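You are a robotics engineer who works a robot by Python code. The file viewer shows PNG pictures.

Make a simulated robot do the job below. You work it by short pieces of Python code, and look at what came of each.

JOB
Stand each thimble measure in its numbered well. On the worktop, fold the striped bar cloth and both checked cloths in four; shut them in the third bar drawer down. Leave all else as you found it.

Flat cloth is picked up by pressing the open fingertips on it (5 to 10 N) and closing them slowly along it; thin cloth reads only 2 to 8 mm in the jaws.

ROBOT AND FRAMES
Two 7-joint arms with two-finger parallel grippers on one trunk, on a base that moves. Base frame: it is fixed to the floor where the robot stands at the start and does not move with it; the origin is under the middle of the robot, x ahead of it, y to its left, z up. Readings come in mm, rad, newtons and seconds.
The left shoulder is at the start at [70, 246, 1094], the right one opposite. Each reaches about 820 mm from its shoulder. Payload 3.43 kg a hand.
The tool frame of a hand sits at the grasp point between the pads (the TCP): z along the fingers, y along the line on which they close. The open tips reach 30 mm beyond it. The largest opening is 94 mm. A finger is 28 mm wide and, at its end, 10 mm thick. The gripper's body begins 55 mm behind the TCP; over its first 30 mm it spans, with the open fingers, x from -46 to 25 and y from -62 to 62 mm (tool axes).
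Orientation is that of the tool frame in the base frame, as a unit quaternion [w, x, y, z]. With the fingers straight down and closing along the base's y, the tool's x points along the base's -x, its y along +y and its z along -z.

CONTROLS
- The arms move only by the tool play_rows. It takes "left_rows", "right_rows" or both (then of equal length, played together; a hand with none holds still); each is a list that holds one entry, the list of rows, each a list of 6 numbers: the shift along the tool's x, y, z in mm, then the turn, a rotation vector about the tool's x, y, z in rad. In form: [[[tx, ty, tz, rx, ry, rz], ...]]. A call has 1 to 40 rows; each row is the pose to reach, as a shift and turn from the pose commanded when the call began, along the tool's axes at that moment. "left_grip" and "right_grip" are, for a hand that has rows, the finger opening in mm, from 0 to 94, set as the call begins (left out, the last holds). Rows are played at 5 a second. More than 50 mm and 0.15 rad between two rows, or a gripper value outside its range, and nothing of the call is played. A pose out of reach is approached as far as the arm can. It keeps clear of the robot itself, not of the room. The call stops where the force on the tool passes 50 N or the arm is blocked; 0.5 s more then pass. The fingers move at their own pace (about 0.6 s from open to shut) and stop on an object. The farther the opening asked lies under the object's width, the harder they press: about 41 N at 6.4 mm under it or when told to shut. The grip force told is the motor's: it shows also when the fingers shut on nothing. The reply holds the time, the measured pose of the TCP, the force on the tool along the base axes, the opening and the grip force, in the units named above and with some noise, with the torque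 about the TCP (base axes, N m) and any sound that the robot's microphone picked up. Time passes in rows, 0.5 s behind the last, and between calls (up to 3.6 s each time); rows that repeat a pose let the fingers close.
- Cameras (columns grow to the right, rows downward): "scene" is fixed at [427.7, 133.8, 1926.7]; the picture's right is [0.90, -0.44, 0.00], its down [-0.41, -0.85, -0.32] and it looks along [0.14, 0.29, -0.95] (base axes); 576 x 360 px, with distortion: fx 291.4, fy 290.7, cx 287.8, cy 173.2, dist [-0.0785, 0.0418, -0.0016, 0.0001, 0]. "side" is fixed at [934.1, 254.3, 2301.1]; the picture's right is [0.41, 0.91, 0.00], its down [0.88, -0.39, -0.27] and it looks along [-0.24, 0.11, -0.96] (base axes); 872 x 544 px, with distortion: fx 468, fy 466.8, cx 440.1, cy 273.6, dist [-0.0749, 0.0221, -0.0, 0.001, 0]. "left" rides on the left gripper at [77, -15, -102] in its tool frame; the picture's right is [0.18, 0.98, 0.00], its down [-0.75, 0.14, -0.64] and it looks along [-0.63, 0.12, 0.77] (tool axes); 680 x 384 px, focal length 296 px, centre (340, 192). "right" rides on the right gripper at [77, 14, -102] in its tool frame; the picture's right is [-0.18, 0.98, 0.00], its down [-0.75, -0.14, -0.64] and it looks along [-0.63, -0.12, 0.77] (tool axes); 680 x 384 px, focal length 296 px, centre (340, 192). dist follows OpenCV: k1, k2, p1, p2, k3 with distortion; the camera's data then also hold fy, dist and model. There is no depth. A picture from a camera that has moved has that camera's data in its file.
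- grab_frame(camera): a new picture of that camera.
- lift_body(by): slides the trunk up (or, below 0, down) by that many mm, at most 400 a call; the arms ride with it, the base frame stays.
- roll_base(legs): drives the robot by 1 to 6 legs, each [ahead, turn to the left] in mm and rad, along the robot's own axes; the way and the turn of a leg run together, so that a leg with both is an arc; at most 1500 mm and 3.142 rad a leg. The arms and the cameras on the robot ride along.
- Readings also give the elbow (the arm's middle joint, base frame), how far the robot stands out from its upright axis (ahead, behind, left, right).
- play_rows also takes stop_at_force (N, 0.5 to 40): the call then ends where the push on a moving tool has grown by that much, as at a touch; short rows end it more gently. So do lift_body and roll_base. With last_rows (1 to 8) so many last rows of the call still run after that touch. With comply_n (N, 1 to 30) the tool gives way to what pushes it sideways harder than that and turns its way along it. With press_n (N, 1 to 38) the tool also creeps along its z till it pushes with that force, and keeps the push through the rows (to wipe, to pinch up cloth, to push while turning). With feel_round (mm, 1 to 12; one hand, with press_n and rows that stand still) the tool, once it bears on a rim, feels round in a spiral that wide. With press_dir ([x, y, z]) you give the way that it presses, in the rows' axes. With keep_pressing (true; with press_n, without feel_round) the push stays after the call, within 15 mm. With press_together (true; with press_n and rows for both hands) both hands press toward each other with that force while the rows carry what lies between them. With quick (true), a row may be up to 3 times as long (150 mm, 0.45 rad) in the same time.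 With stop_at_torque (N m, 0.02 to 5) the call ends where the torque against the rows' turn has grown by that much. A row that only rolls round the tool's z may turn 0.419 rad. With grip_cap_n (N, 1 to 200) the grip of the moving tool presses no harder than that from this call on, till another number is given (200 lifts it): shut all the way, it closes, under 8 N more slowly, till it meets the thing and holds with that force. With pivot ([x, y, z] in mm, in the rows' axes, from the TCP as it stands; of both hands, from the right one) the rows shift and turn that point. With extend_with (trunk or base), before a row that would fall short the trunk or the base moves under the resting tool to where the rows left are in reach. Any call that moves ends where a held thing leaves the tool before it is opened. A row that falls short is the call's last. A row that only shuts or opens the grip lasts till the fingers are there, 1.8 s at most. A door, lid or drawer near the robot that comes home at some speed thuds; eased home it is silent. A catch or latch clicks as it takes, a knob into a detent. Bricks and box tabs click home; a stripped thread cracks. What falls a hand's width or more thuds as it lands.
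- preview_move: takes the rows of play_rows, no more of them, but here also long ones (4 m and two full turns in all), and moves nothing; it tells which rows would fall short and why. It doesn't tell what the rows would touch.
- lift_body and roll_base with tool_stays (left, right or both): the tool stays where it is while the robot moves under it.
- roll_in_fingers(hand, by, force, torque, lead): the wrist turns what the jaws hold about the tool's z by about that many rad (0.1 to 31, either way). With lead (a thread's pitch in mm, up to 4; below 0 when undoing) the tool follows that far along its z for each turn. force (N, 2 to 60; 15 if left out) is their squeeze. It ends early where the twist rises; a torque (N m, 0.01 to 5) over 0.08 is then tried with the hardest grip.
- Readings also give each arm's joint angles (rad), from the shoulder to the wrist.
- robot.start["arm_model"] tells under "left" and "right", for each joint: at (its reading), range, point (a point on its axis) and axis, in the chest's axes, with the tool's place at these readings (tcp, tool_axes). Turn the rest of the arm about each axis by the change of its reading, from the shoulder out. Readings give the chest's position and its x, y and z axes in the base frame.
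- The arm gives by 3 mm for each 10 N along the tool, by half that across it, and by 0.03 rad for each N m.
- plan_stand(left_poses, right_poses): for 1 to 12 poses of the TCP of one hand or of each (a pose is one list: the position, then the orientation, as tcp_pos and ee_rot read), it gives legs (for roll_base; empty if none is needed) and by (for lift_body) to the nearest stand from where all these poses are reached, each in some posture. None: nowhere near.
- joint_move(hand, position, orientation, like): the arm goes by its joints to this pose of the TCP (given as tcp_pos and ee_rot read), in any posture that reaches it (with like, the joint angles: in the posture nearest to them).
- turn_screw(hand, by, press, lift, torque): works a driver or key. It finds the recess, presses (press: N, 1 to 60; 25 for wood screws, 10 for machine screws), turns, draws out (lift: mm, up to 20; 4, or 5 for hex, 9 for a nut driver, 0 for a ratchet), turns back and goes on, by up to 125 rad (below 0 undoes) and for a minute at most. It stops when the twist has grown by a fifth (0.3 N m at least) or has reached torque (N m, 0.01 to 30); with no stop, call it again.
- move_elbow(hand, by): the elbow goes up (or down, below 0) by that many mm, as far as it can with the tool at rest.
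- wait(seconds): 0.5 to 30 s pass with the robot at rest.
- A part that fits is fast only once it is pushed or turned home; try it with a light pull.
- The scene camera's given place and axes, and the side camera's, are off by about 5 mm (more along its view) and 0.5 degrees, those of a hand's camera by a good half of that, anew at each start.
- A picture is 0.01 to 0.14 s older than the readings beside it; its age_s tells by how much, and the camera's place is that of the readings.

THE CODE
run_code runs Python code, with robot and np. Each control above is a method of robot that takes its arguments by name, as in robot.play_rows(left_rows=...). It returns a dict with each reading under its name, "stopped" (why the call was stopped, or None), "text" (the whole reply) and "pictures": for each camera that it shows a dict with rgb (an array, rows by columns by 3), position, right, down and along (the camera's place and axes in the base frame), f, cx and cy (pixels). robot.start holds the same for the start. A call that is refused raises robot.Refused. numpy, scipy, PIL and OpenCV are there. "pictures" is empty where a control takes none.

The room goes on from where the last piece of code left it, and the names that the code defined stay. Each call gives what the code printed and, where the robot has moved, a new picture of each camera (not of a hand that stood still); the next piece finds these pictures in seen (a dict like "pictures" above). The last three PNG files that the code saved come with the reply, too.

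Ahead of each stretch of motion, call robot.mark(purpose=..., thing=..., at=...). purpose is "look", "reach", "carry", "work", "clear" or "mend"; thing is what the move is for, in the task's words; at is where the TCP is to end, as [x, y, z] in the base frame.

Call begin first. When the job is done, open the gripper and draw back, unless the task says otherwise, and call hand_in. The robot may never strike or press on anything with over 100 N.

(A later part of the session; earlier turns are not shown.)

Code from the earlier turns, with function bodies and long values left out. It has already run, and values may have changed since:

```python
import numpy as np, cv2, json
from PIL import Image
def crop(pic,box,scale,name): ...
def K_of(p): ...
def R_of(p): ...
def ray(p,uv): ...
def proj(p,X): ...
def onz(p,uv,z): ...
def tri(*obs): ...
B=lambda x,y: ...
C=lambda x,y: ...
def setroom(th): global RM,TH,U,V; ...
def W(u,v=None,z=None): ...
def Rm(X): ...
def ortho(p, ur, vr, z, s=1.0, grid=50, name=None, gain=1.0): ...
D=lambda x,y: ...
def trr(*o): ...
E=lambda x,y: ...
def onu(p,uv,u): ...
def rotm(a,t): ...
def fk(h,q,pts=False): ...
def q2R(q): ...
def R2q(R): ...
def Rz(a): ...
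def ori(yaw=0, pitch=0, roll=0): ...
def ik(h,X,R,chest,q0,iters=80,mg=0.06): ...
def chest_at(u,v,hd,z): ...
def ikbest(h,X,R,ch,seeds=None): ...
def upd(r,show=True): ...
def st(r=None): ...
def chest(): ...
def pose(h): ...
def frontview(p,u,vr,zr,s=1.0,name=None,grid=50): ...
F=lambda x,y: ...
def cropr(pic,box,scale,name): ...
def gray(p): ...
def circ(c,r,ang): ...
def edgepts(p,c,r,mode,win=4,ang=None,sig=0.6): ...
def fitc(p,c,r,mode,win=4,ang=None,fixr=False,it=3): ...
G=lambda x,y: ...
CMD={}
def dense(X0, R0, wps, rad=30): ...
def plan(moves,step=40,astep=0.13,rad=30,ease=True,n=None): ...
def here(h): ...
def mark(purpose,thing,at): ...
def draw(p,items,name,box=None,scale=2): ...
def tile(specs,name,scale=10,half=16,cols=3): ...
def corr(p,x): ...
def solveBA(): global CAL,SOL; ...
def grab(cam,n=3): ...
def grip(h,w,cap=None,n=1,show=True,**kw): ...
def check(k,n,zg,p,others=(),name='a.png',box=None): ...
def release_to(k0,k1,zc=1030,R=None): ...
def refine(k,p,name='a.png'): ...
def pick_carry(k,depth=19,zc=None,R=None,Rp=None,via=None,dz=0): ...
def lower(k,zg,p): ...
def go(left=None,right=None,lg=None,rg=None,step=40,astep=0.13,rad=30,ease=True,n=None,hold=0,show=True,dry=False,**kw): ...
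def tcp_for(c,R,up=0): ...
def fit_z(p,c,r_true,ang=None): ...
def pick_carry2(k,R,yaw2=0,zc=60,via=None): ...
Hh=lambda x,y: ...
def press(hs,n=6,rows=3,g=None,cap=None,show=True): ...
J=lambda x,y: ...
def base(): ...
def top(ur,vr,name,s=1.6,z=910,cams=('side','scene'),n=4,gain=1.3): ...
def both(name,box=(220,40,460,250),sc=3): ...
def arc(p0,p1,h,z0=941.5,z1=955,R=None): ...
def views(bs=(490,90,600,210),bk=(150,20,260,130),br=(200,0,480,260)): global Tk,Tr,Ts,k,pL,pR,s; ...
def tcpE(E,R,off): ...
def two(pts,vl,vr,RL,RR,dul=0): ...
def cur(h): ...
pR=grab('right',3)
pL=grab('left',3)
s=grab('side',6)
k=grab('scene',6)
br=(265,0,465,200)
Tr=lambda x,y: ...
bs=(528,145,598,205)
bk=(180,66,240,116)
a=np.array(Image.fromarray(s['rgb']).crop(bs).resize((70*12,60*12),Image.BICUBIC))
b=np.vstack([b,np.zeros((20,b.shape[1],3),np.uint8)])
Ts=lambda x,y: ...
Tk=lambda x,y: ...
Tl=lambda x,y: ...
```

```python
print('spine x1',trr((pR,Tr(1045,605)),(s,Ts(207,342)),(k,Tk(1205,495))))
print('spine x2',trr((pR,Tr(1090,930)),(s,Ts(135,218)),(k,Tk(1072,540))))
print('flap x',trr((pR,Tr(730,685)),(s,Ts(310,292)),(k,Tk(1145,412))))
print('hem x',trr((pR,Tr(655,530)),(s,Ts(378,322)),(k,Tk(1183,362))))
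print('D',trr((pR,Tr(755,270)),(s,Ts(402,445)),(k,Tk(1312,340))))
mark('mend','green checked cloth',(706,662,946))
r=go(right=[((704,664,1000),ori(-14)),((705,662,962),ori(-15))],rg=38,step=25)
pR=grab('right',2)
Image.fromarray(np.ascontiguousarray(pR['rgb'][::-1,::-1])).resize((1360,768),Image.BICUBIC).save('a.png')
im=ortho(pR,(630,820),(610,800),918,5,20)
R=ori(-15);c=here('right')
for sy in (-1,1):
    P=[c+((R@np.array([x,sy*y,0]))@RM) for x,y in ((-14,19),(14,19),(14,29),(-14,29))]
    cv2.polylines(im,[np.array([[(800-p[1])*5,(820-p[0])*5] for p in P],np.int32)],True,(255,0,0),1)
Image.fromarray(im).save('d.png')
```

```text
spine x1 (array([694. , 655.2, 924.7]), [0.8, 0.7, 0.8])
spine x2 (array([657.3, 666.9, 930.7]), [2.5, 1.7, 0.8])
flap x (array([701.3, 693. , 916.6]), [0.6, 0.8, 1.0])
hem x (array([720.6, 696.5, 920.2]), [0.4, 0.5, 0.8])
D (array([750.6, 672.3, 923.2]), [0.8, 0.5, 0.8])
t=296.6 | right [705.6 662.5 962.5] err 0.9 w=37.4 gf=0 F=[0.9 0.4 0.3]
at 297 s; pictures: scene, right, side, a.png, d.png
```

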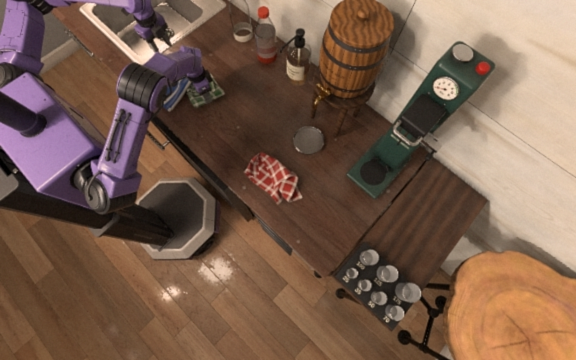

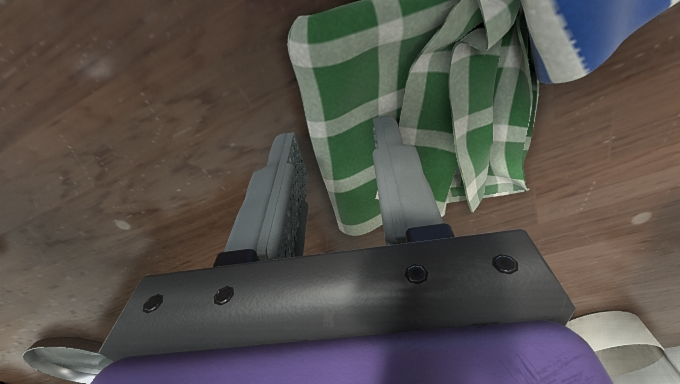

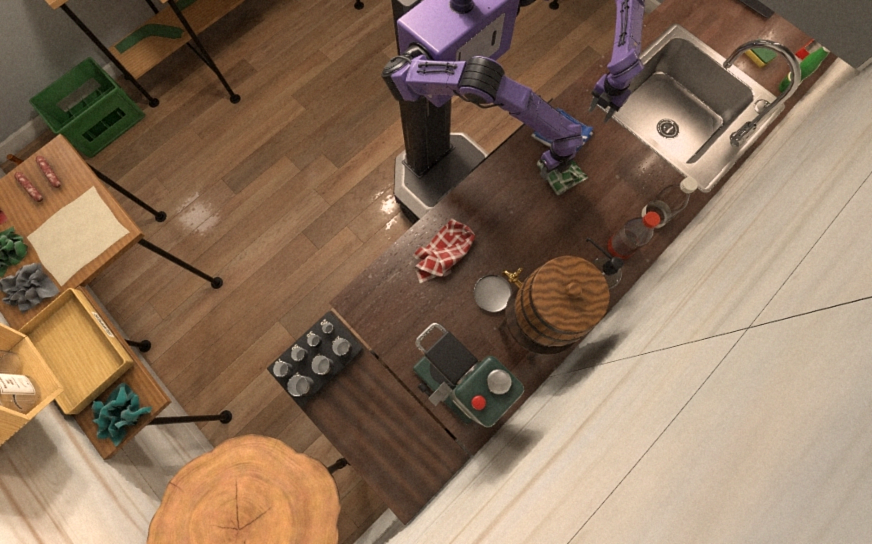

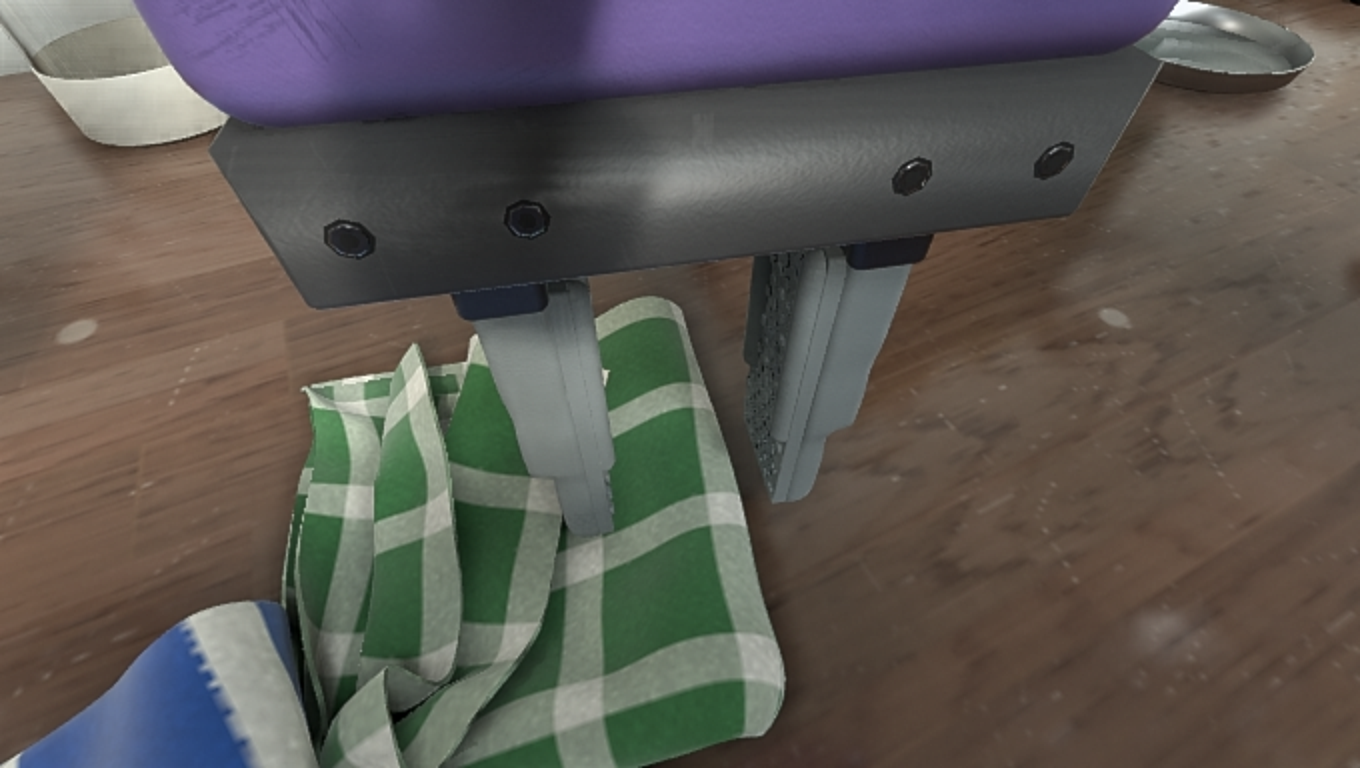

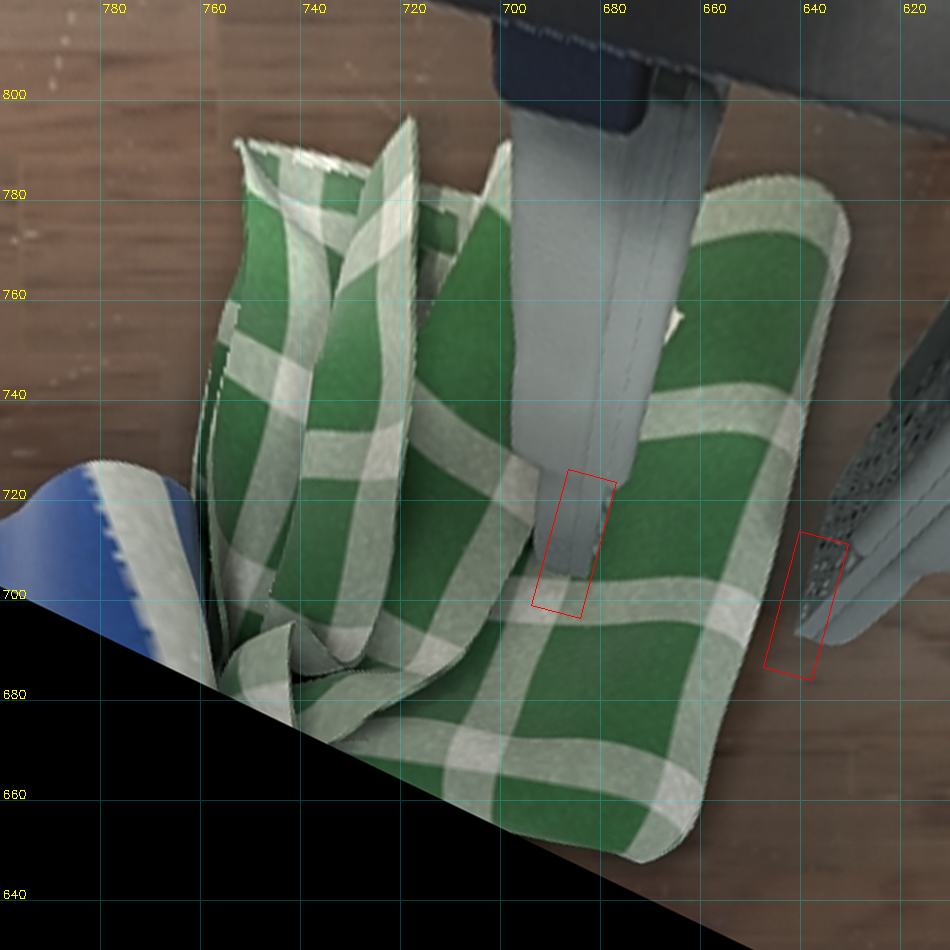

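```python
r=go(right=[((705,662,948),ori(-15))])
r=press(['right'],8,3)
r=press(['right'],8,4,g=0,cap=25)
CMD['right']=(pose('right')[0]+np.array([0,0,-1.]),ori(-15))
if r['right_width']>4:
    mark('mend','green checked cloth',(690,560,1110))
    r=go(right=[((700,630,965),ori(-13)),((692,575,1030),ori(-6)),((690,560,1110),ori(0))],step=28,hold=2)
pR=grab('right',2);pL=grab('left',2)
Image.fromarray(np.ascontiguousarray(pR['rgb'][::-1,::-1])).resize((1360,768),Image.BICUBIC).save('a.png')
top((560,860),(460,880),'t.png',2,910);
```

```text
t=297.4 | right [705.4 661.7 948.4] err 0.6 w=37.4 gf=0 F=[ 0.2 -0.1  1. ] 
press right t=298.3 None [705.4 662.  943.9] w 37.4 gf 0.2 F [-0.1 -0.2  4.1]
press right t=300.5 None [705.  662.3 943.6] w 9.9 gf 22.2 F [-0.1 -0.5  9.4]
t=302.7 | right [ 690.8  559.5 1107.5] err 2.7 w=9.0 gf=23 F=[-0.1  0.6 -0.1]
at 304 s; pictures: scene, right, side, a.png, t.png
```

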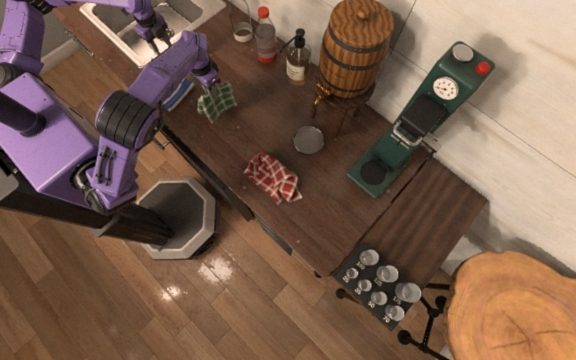

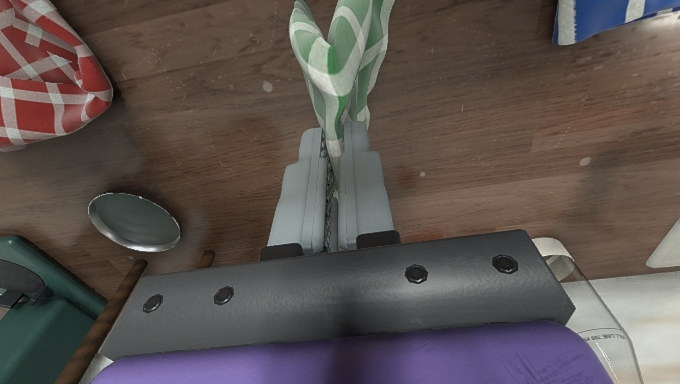

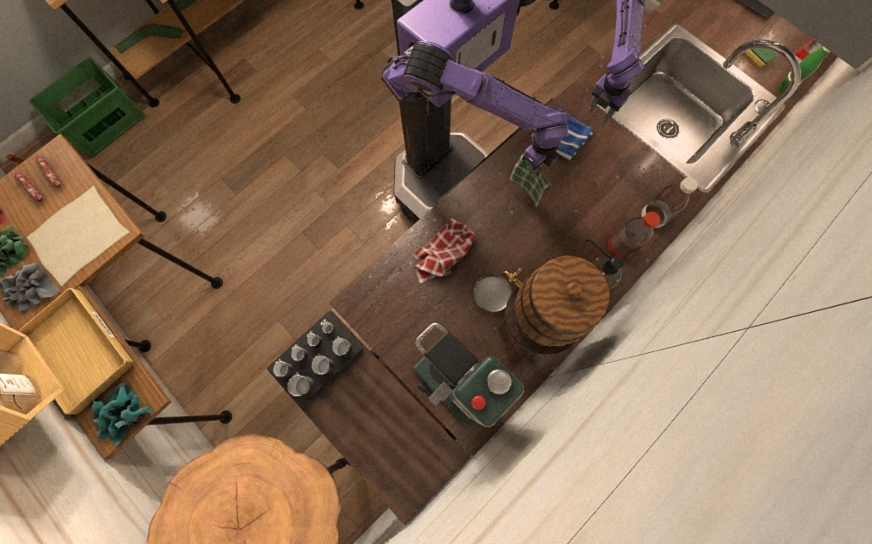

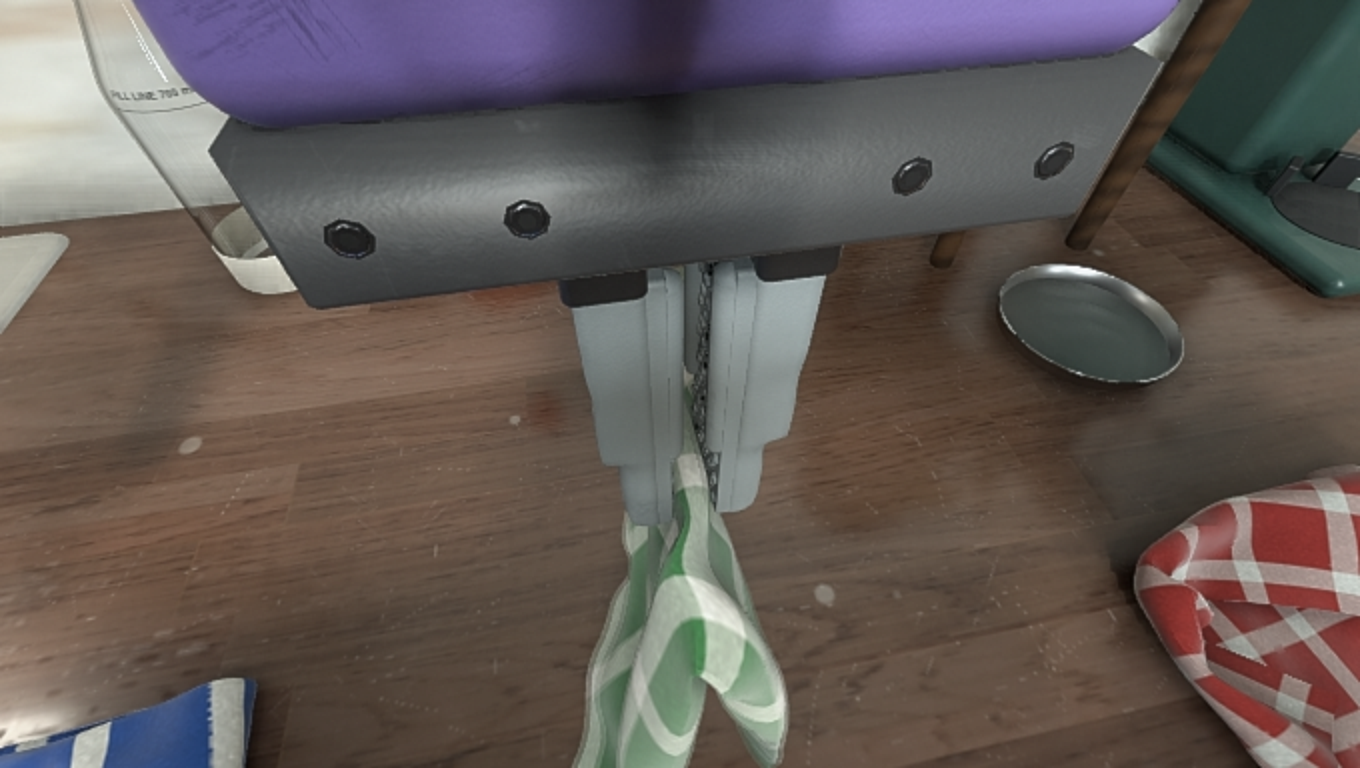

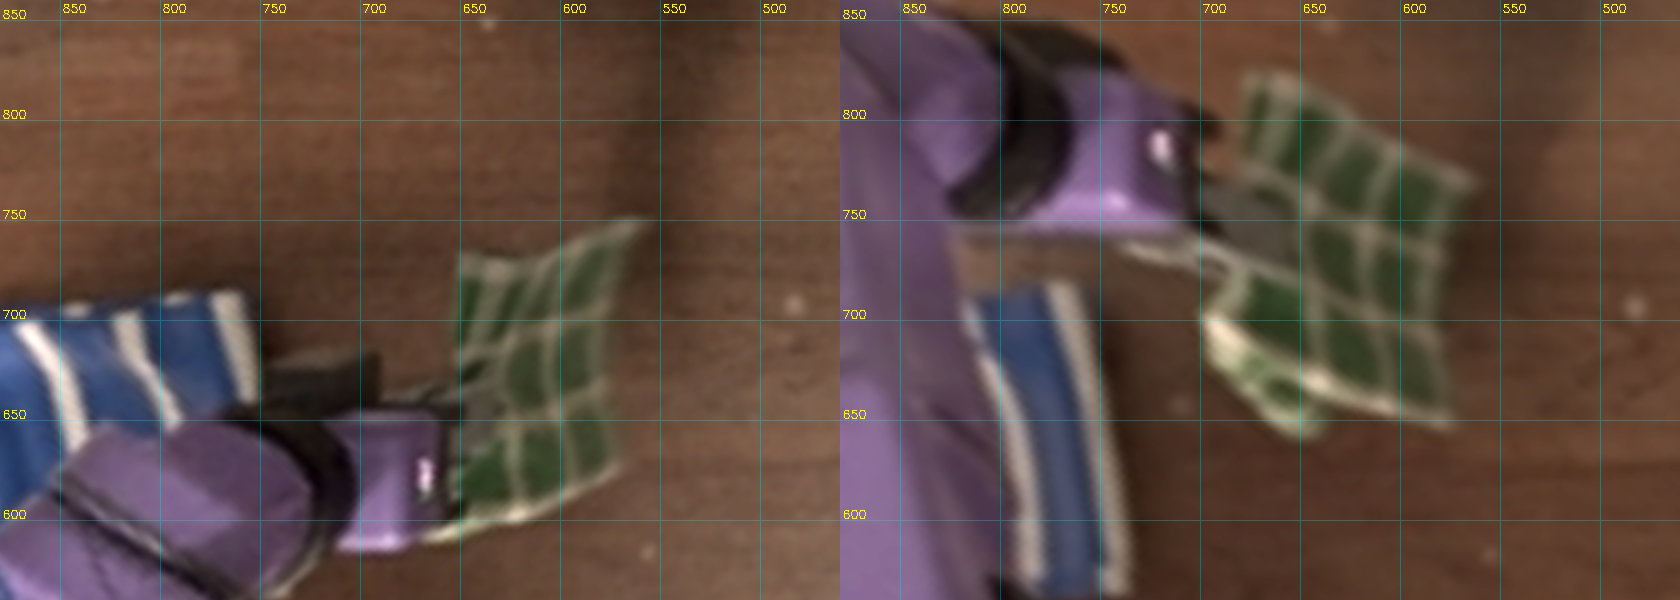

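```python
pL=grab('left',2);s=grab('side',6);k=grab('scene',6);pR=grab('right',3)
Image.fromarray(np.ascontiguousarray(pL['rgb'][::-1,::-1])).resize((1360,768),Image.BICUBIC).save('a.png')
bs=(500,150,570,215);bk=(185,72,245,128)
a=np.array(Image.fromarray(s['rgb']).crop(bs).resize((70*12,65*12),Image.BICUBIC));b=np.array(Image.fromarray(k['rgb']).crop(bk).resize((60*14,56*14),Image.BICUBIC))[:780]
Image.fromarray(np.clip(np.hstack([a,b])*1.5,0,255).astype(np.uint8)).save('b.png')
cropr(pR,(270,0,420,180),6,'c.png')
print(proj(pL,np.array([W(690,570,980),W(690,570,1080)])))
```

```text
[[270.09 299.53]
 [252.62 388.26]]
at 304 s; pictures: a.png, b.png, c.png
```

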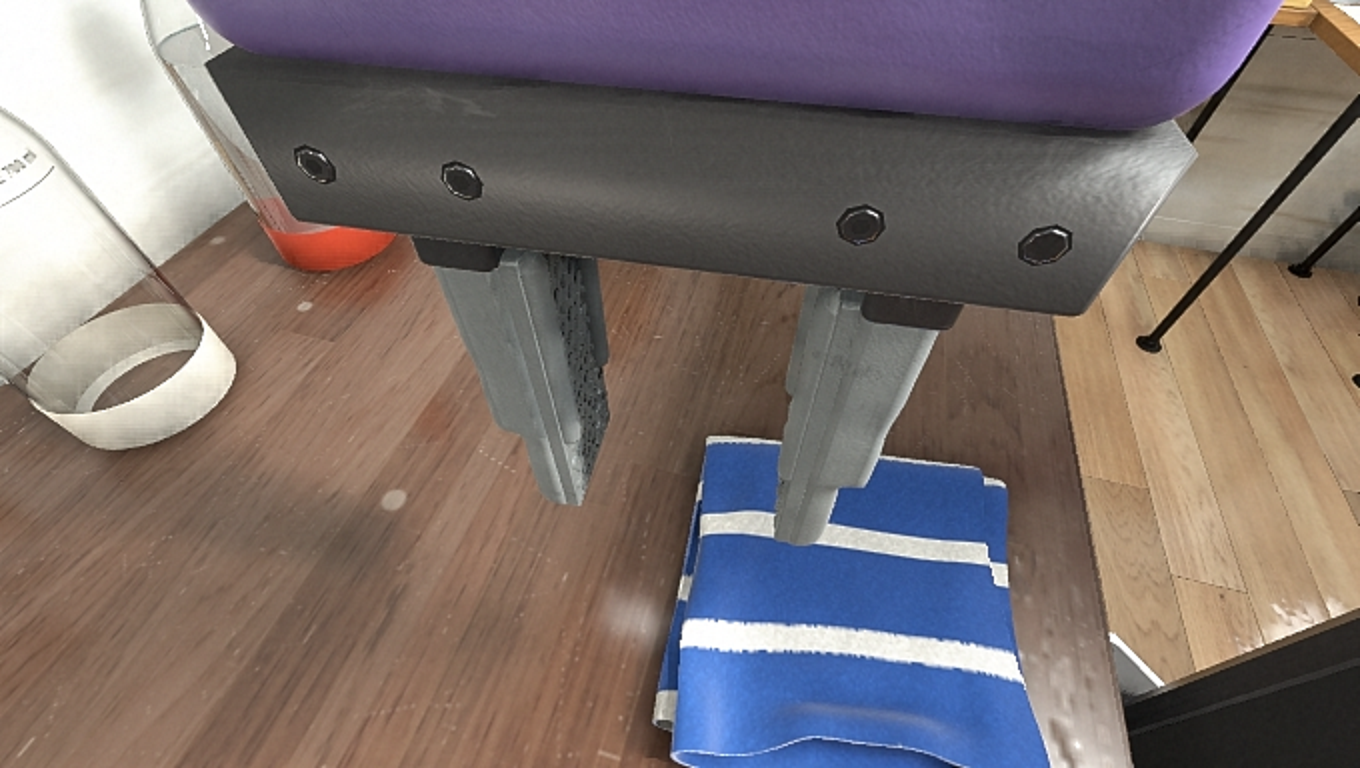

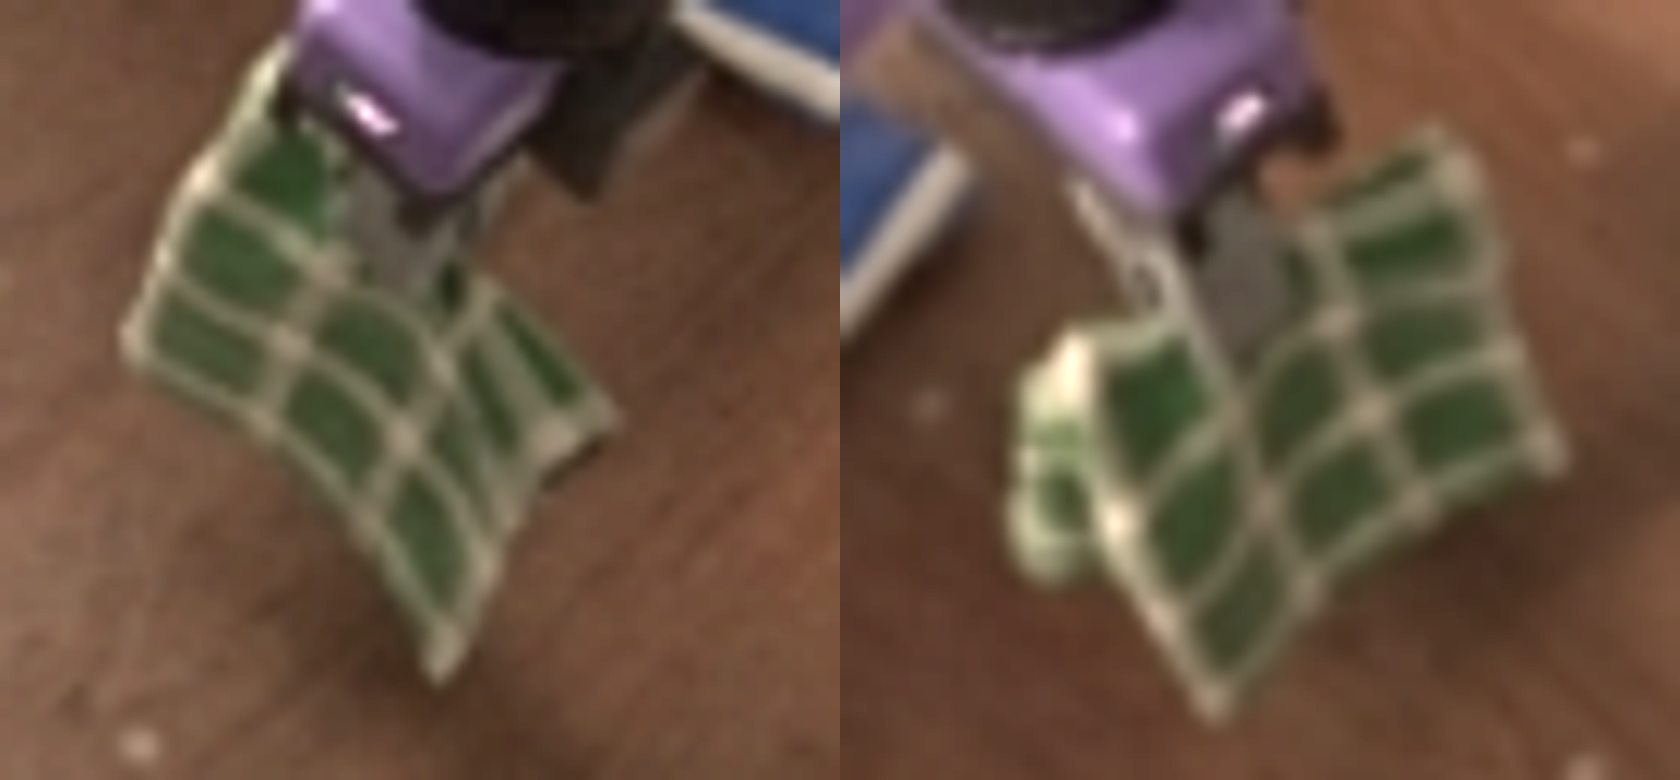

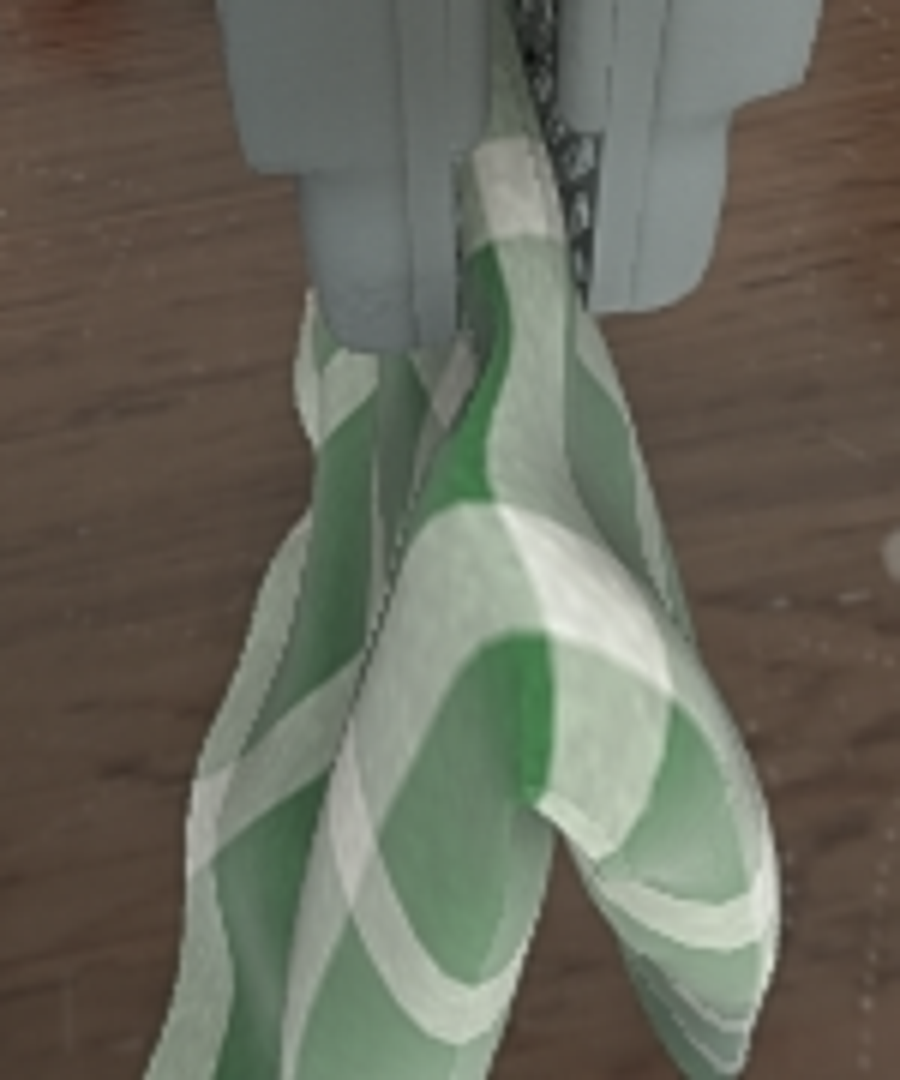

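```python
mark('look','green checked cloth',(690,760,1050))
P=[((690,760,1050),ori(-90,55))]
go(left=P,dry=True)
r=go(left=P,lg=30)
pL=grab('left',2)
Image.fromarray(np.ascontiguousarray(pL['rgb'][::-1,::-1])).resize((1360,768),Image.BICUBIC).save('a.png')
```

```text
every row is in reach
t=307.5 | left [ 690.2  760.  1046.3] err 3.7 w=30.4 gf=0 F=[ 0.5 -0.2 -1.8]
at 307 s; pictures: scene, left, side, a.png
```

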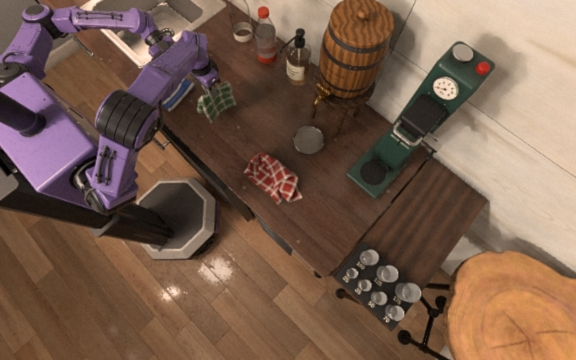

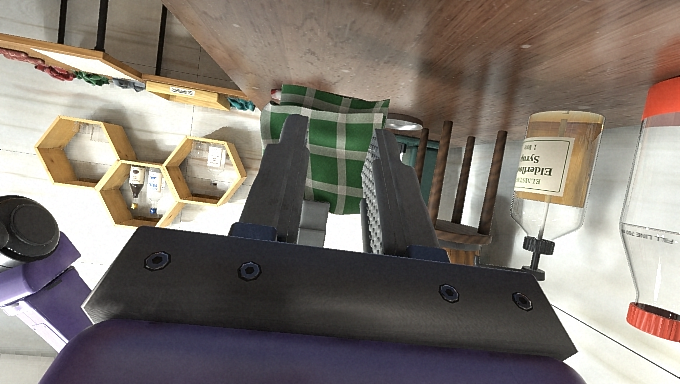

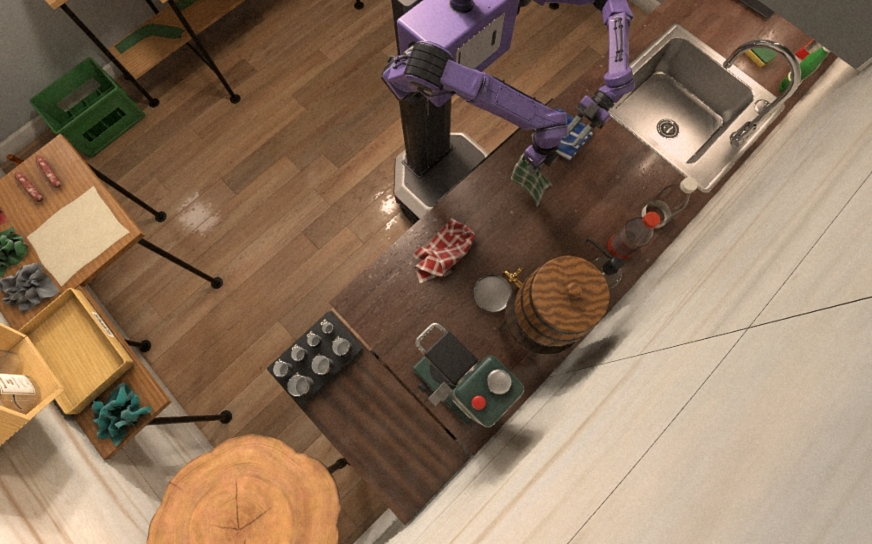

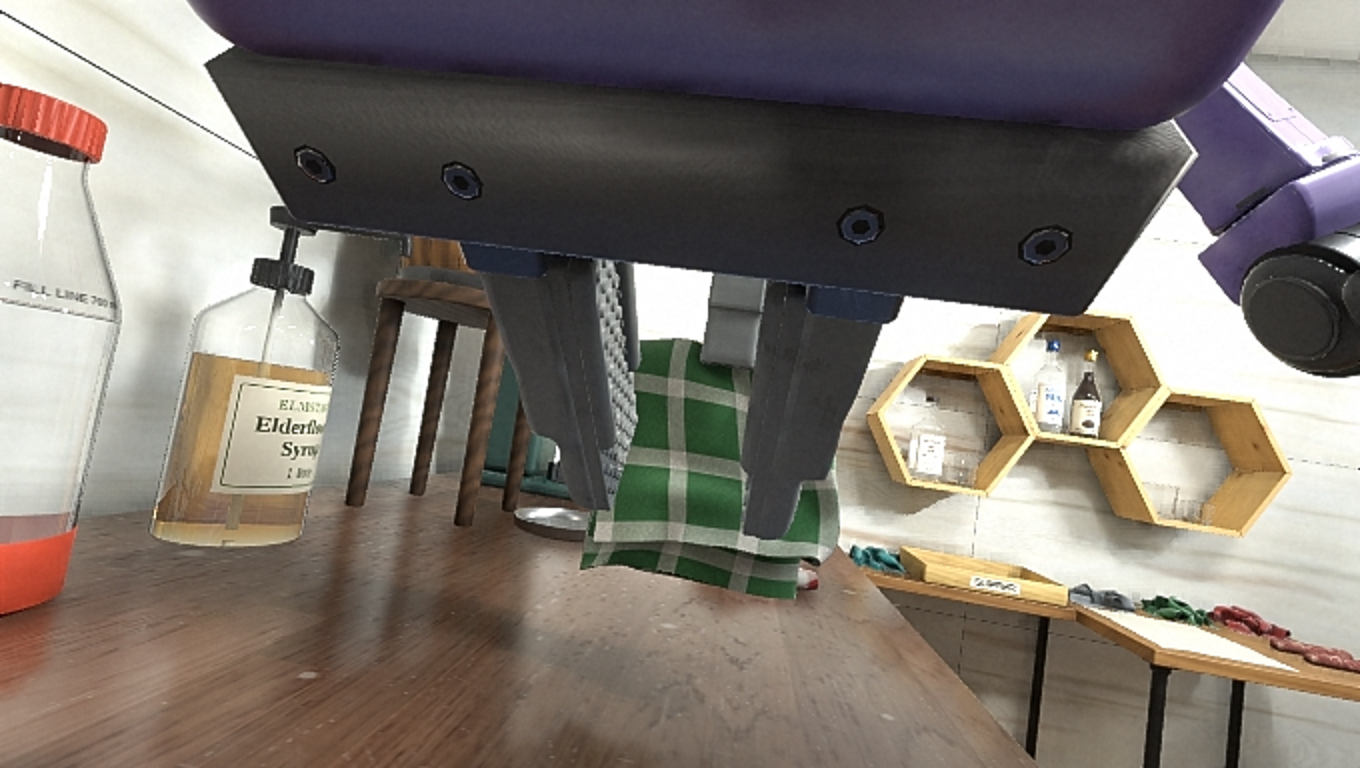

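```python
pL=grab('left',4)
bl=(240,70,410,230)
cropr(pL,bl,7,'a.png');Tl=lambda x,y:(bl[2]-x/7-.5,bl[3]-y/7-.5)
def sideview(p,v,ur,zr,s=4,name=None,grid=20):
    zs=np.arange(zr[1],zr[0],-1/s);us=np.arange(ur[1],ur[0],-1/s)
    uu,zz=np.meshgrid(us,zs)
    X=np.stack([uu,np.full_like(uu,v),zz],-1).reshape(-1,3)@RM.T
    uv=proj(p,X)
    im=cv2.remap(p['rgb'],uv[:,0].reshape(uu.shape).astype(np.float32),uv[:,1].reshape(uu.shape).astype(np.float32),cv2.INTER_CUBIC)
    im=np.clip(im*1.4,0,255).astype(np.uint8)
    for z in np.arange(np.ceil(zr[0]/grid)*grid,zr[1],grid):
        y=int((zr[1]-z)*s);cv2.line(im,(0,y),(25,y),(0,255,255),1);cv2.putText(im,str(int(z)),(2,y-2),0,0.4,(255,255,0),1)
    for u in np.arange(np.ceil(ur[0]/grid)*grid,ur[1],grid):
        x=int((ur[1]-u)*s);cv2.line(im,(x,0),(x,25),(0,255,255),1);cv2.putText(im,str(int(u)),(x+2,12),0,0.4,(255,255,0),1)
    if name:Image.fromarray(im).save(name)
    return im
Image.fromarray(np.hstack([sideview(pL,570,(600,800),(930,1120),3),sideview(s,555,(600,800),(930,1120),3),sideview(k,555,(600,800),(930,1120),3)])).save('b.png')
```

```text
at 307 s; pictures: a.png, b.png
```

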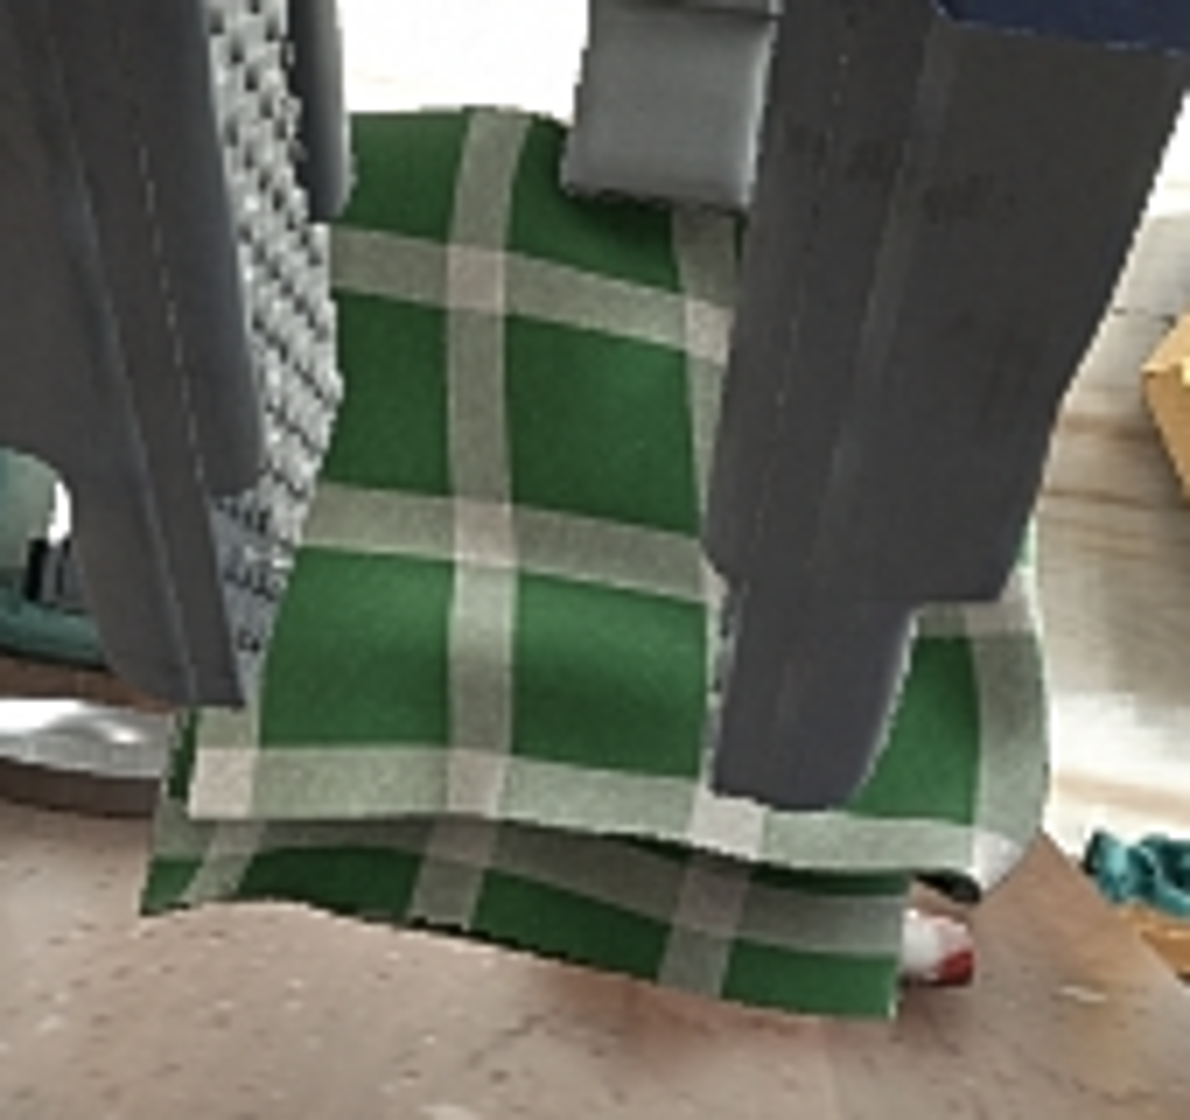

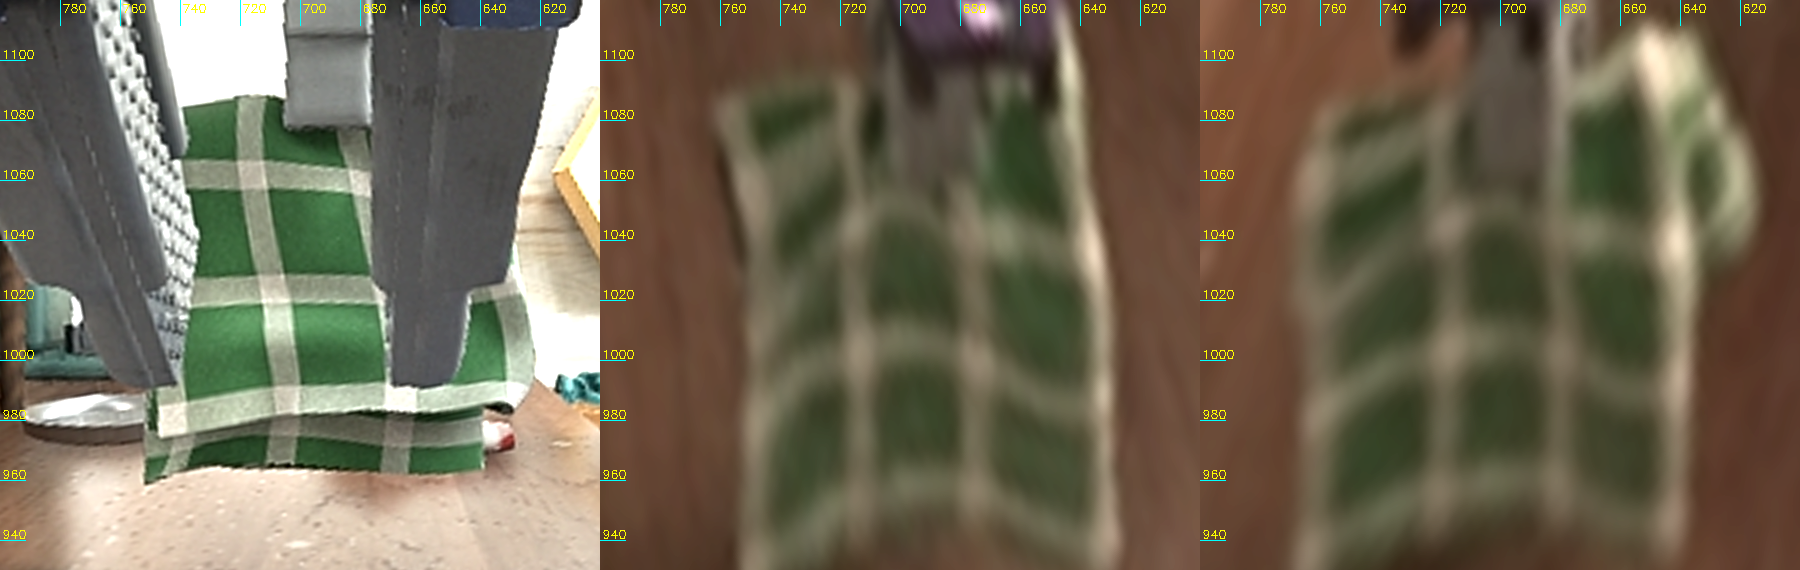

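```python
mark('carry','green checked cloth',(775,592,955))
PR=[((760,690,1090),ori(0)),((775,700,1072),ori(0))]
PL=[((620,900,1120),ori(-45,15))]
go(left=PL,right=PR,dry=True)
r=go(left=PL,right=PR,step=30)
r=go(right=[((775,682,1048),ori(0)),((775,640,1000),ori(0)),((775,605,966),ori(0)),((775,590,957),ori(0))],step=14)
top((660,900),(520,800),'t.png',3,910)
pR=grab('right',2)
Image.fromarray(np.ascontiguousarray(pR['rgb'][::-1,::-1])).resize((1360,768),Image.BICUBIC).save('a.png')
```

```text
every row is in reach
t=309.8 | left [ 620.1  900.2 1116.9] err 3.1 w=30.4 gf=0 F=[ 0.4 -0.8 -0.9] | right [ 775.1  700.1 1069.1] err 2.9 w=9.0 gf=23 F=[0.  0.4 0. ] 
t=312.9 | right [775.4 590.  954.2] err 2.8 w=9.0 gf=23 F=[0.4 0.9 0.9]
at 313 s; pictures: scene, right, left, side, t.png, a.png
```

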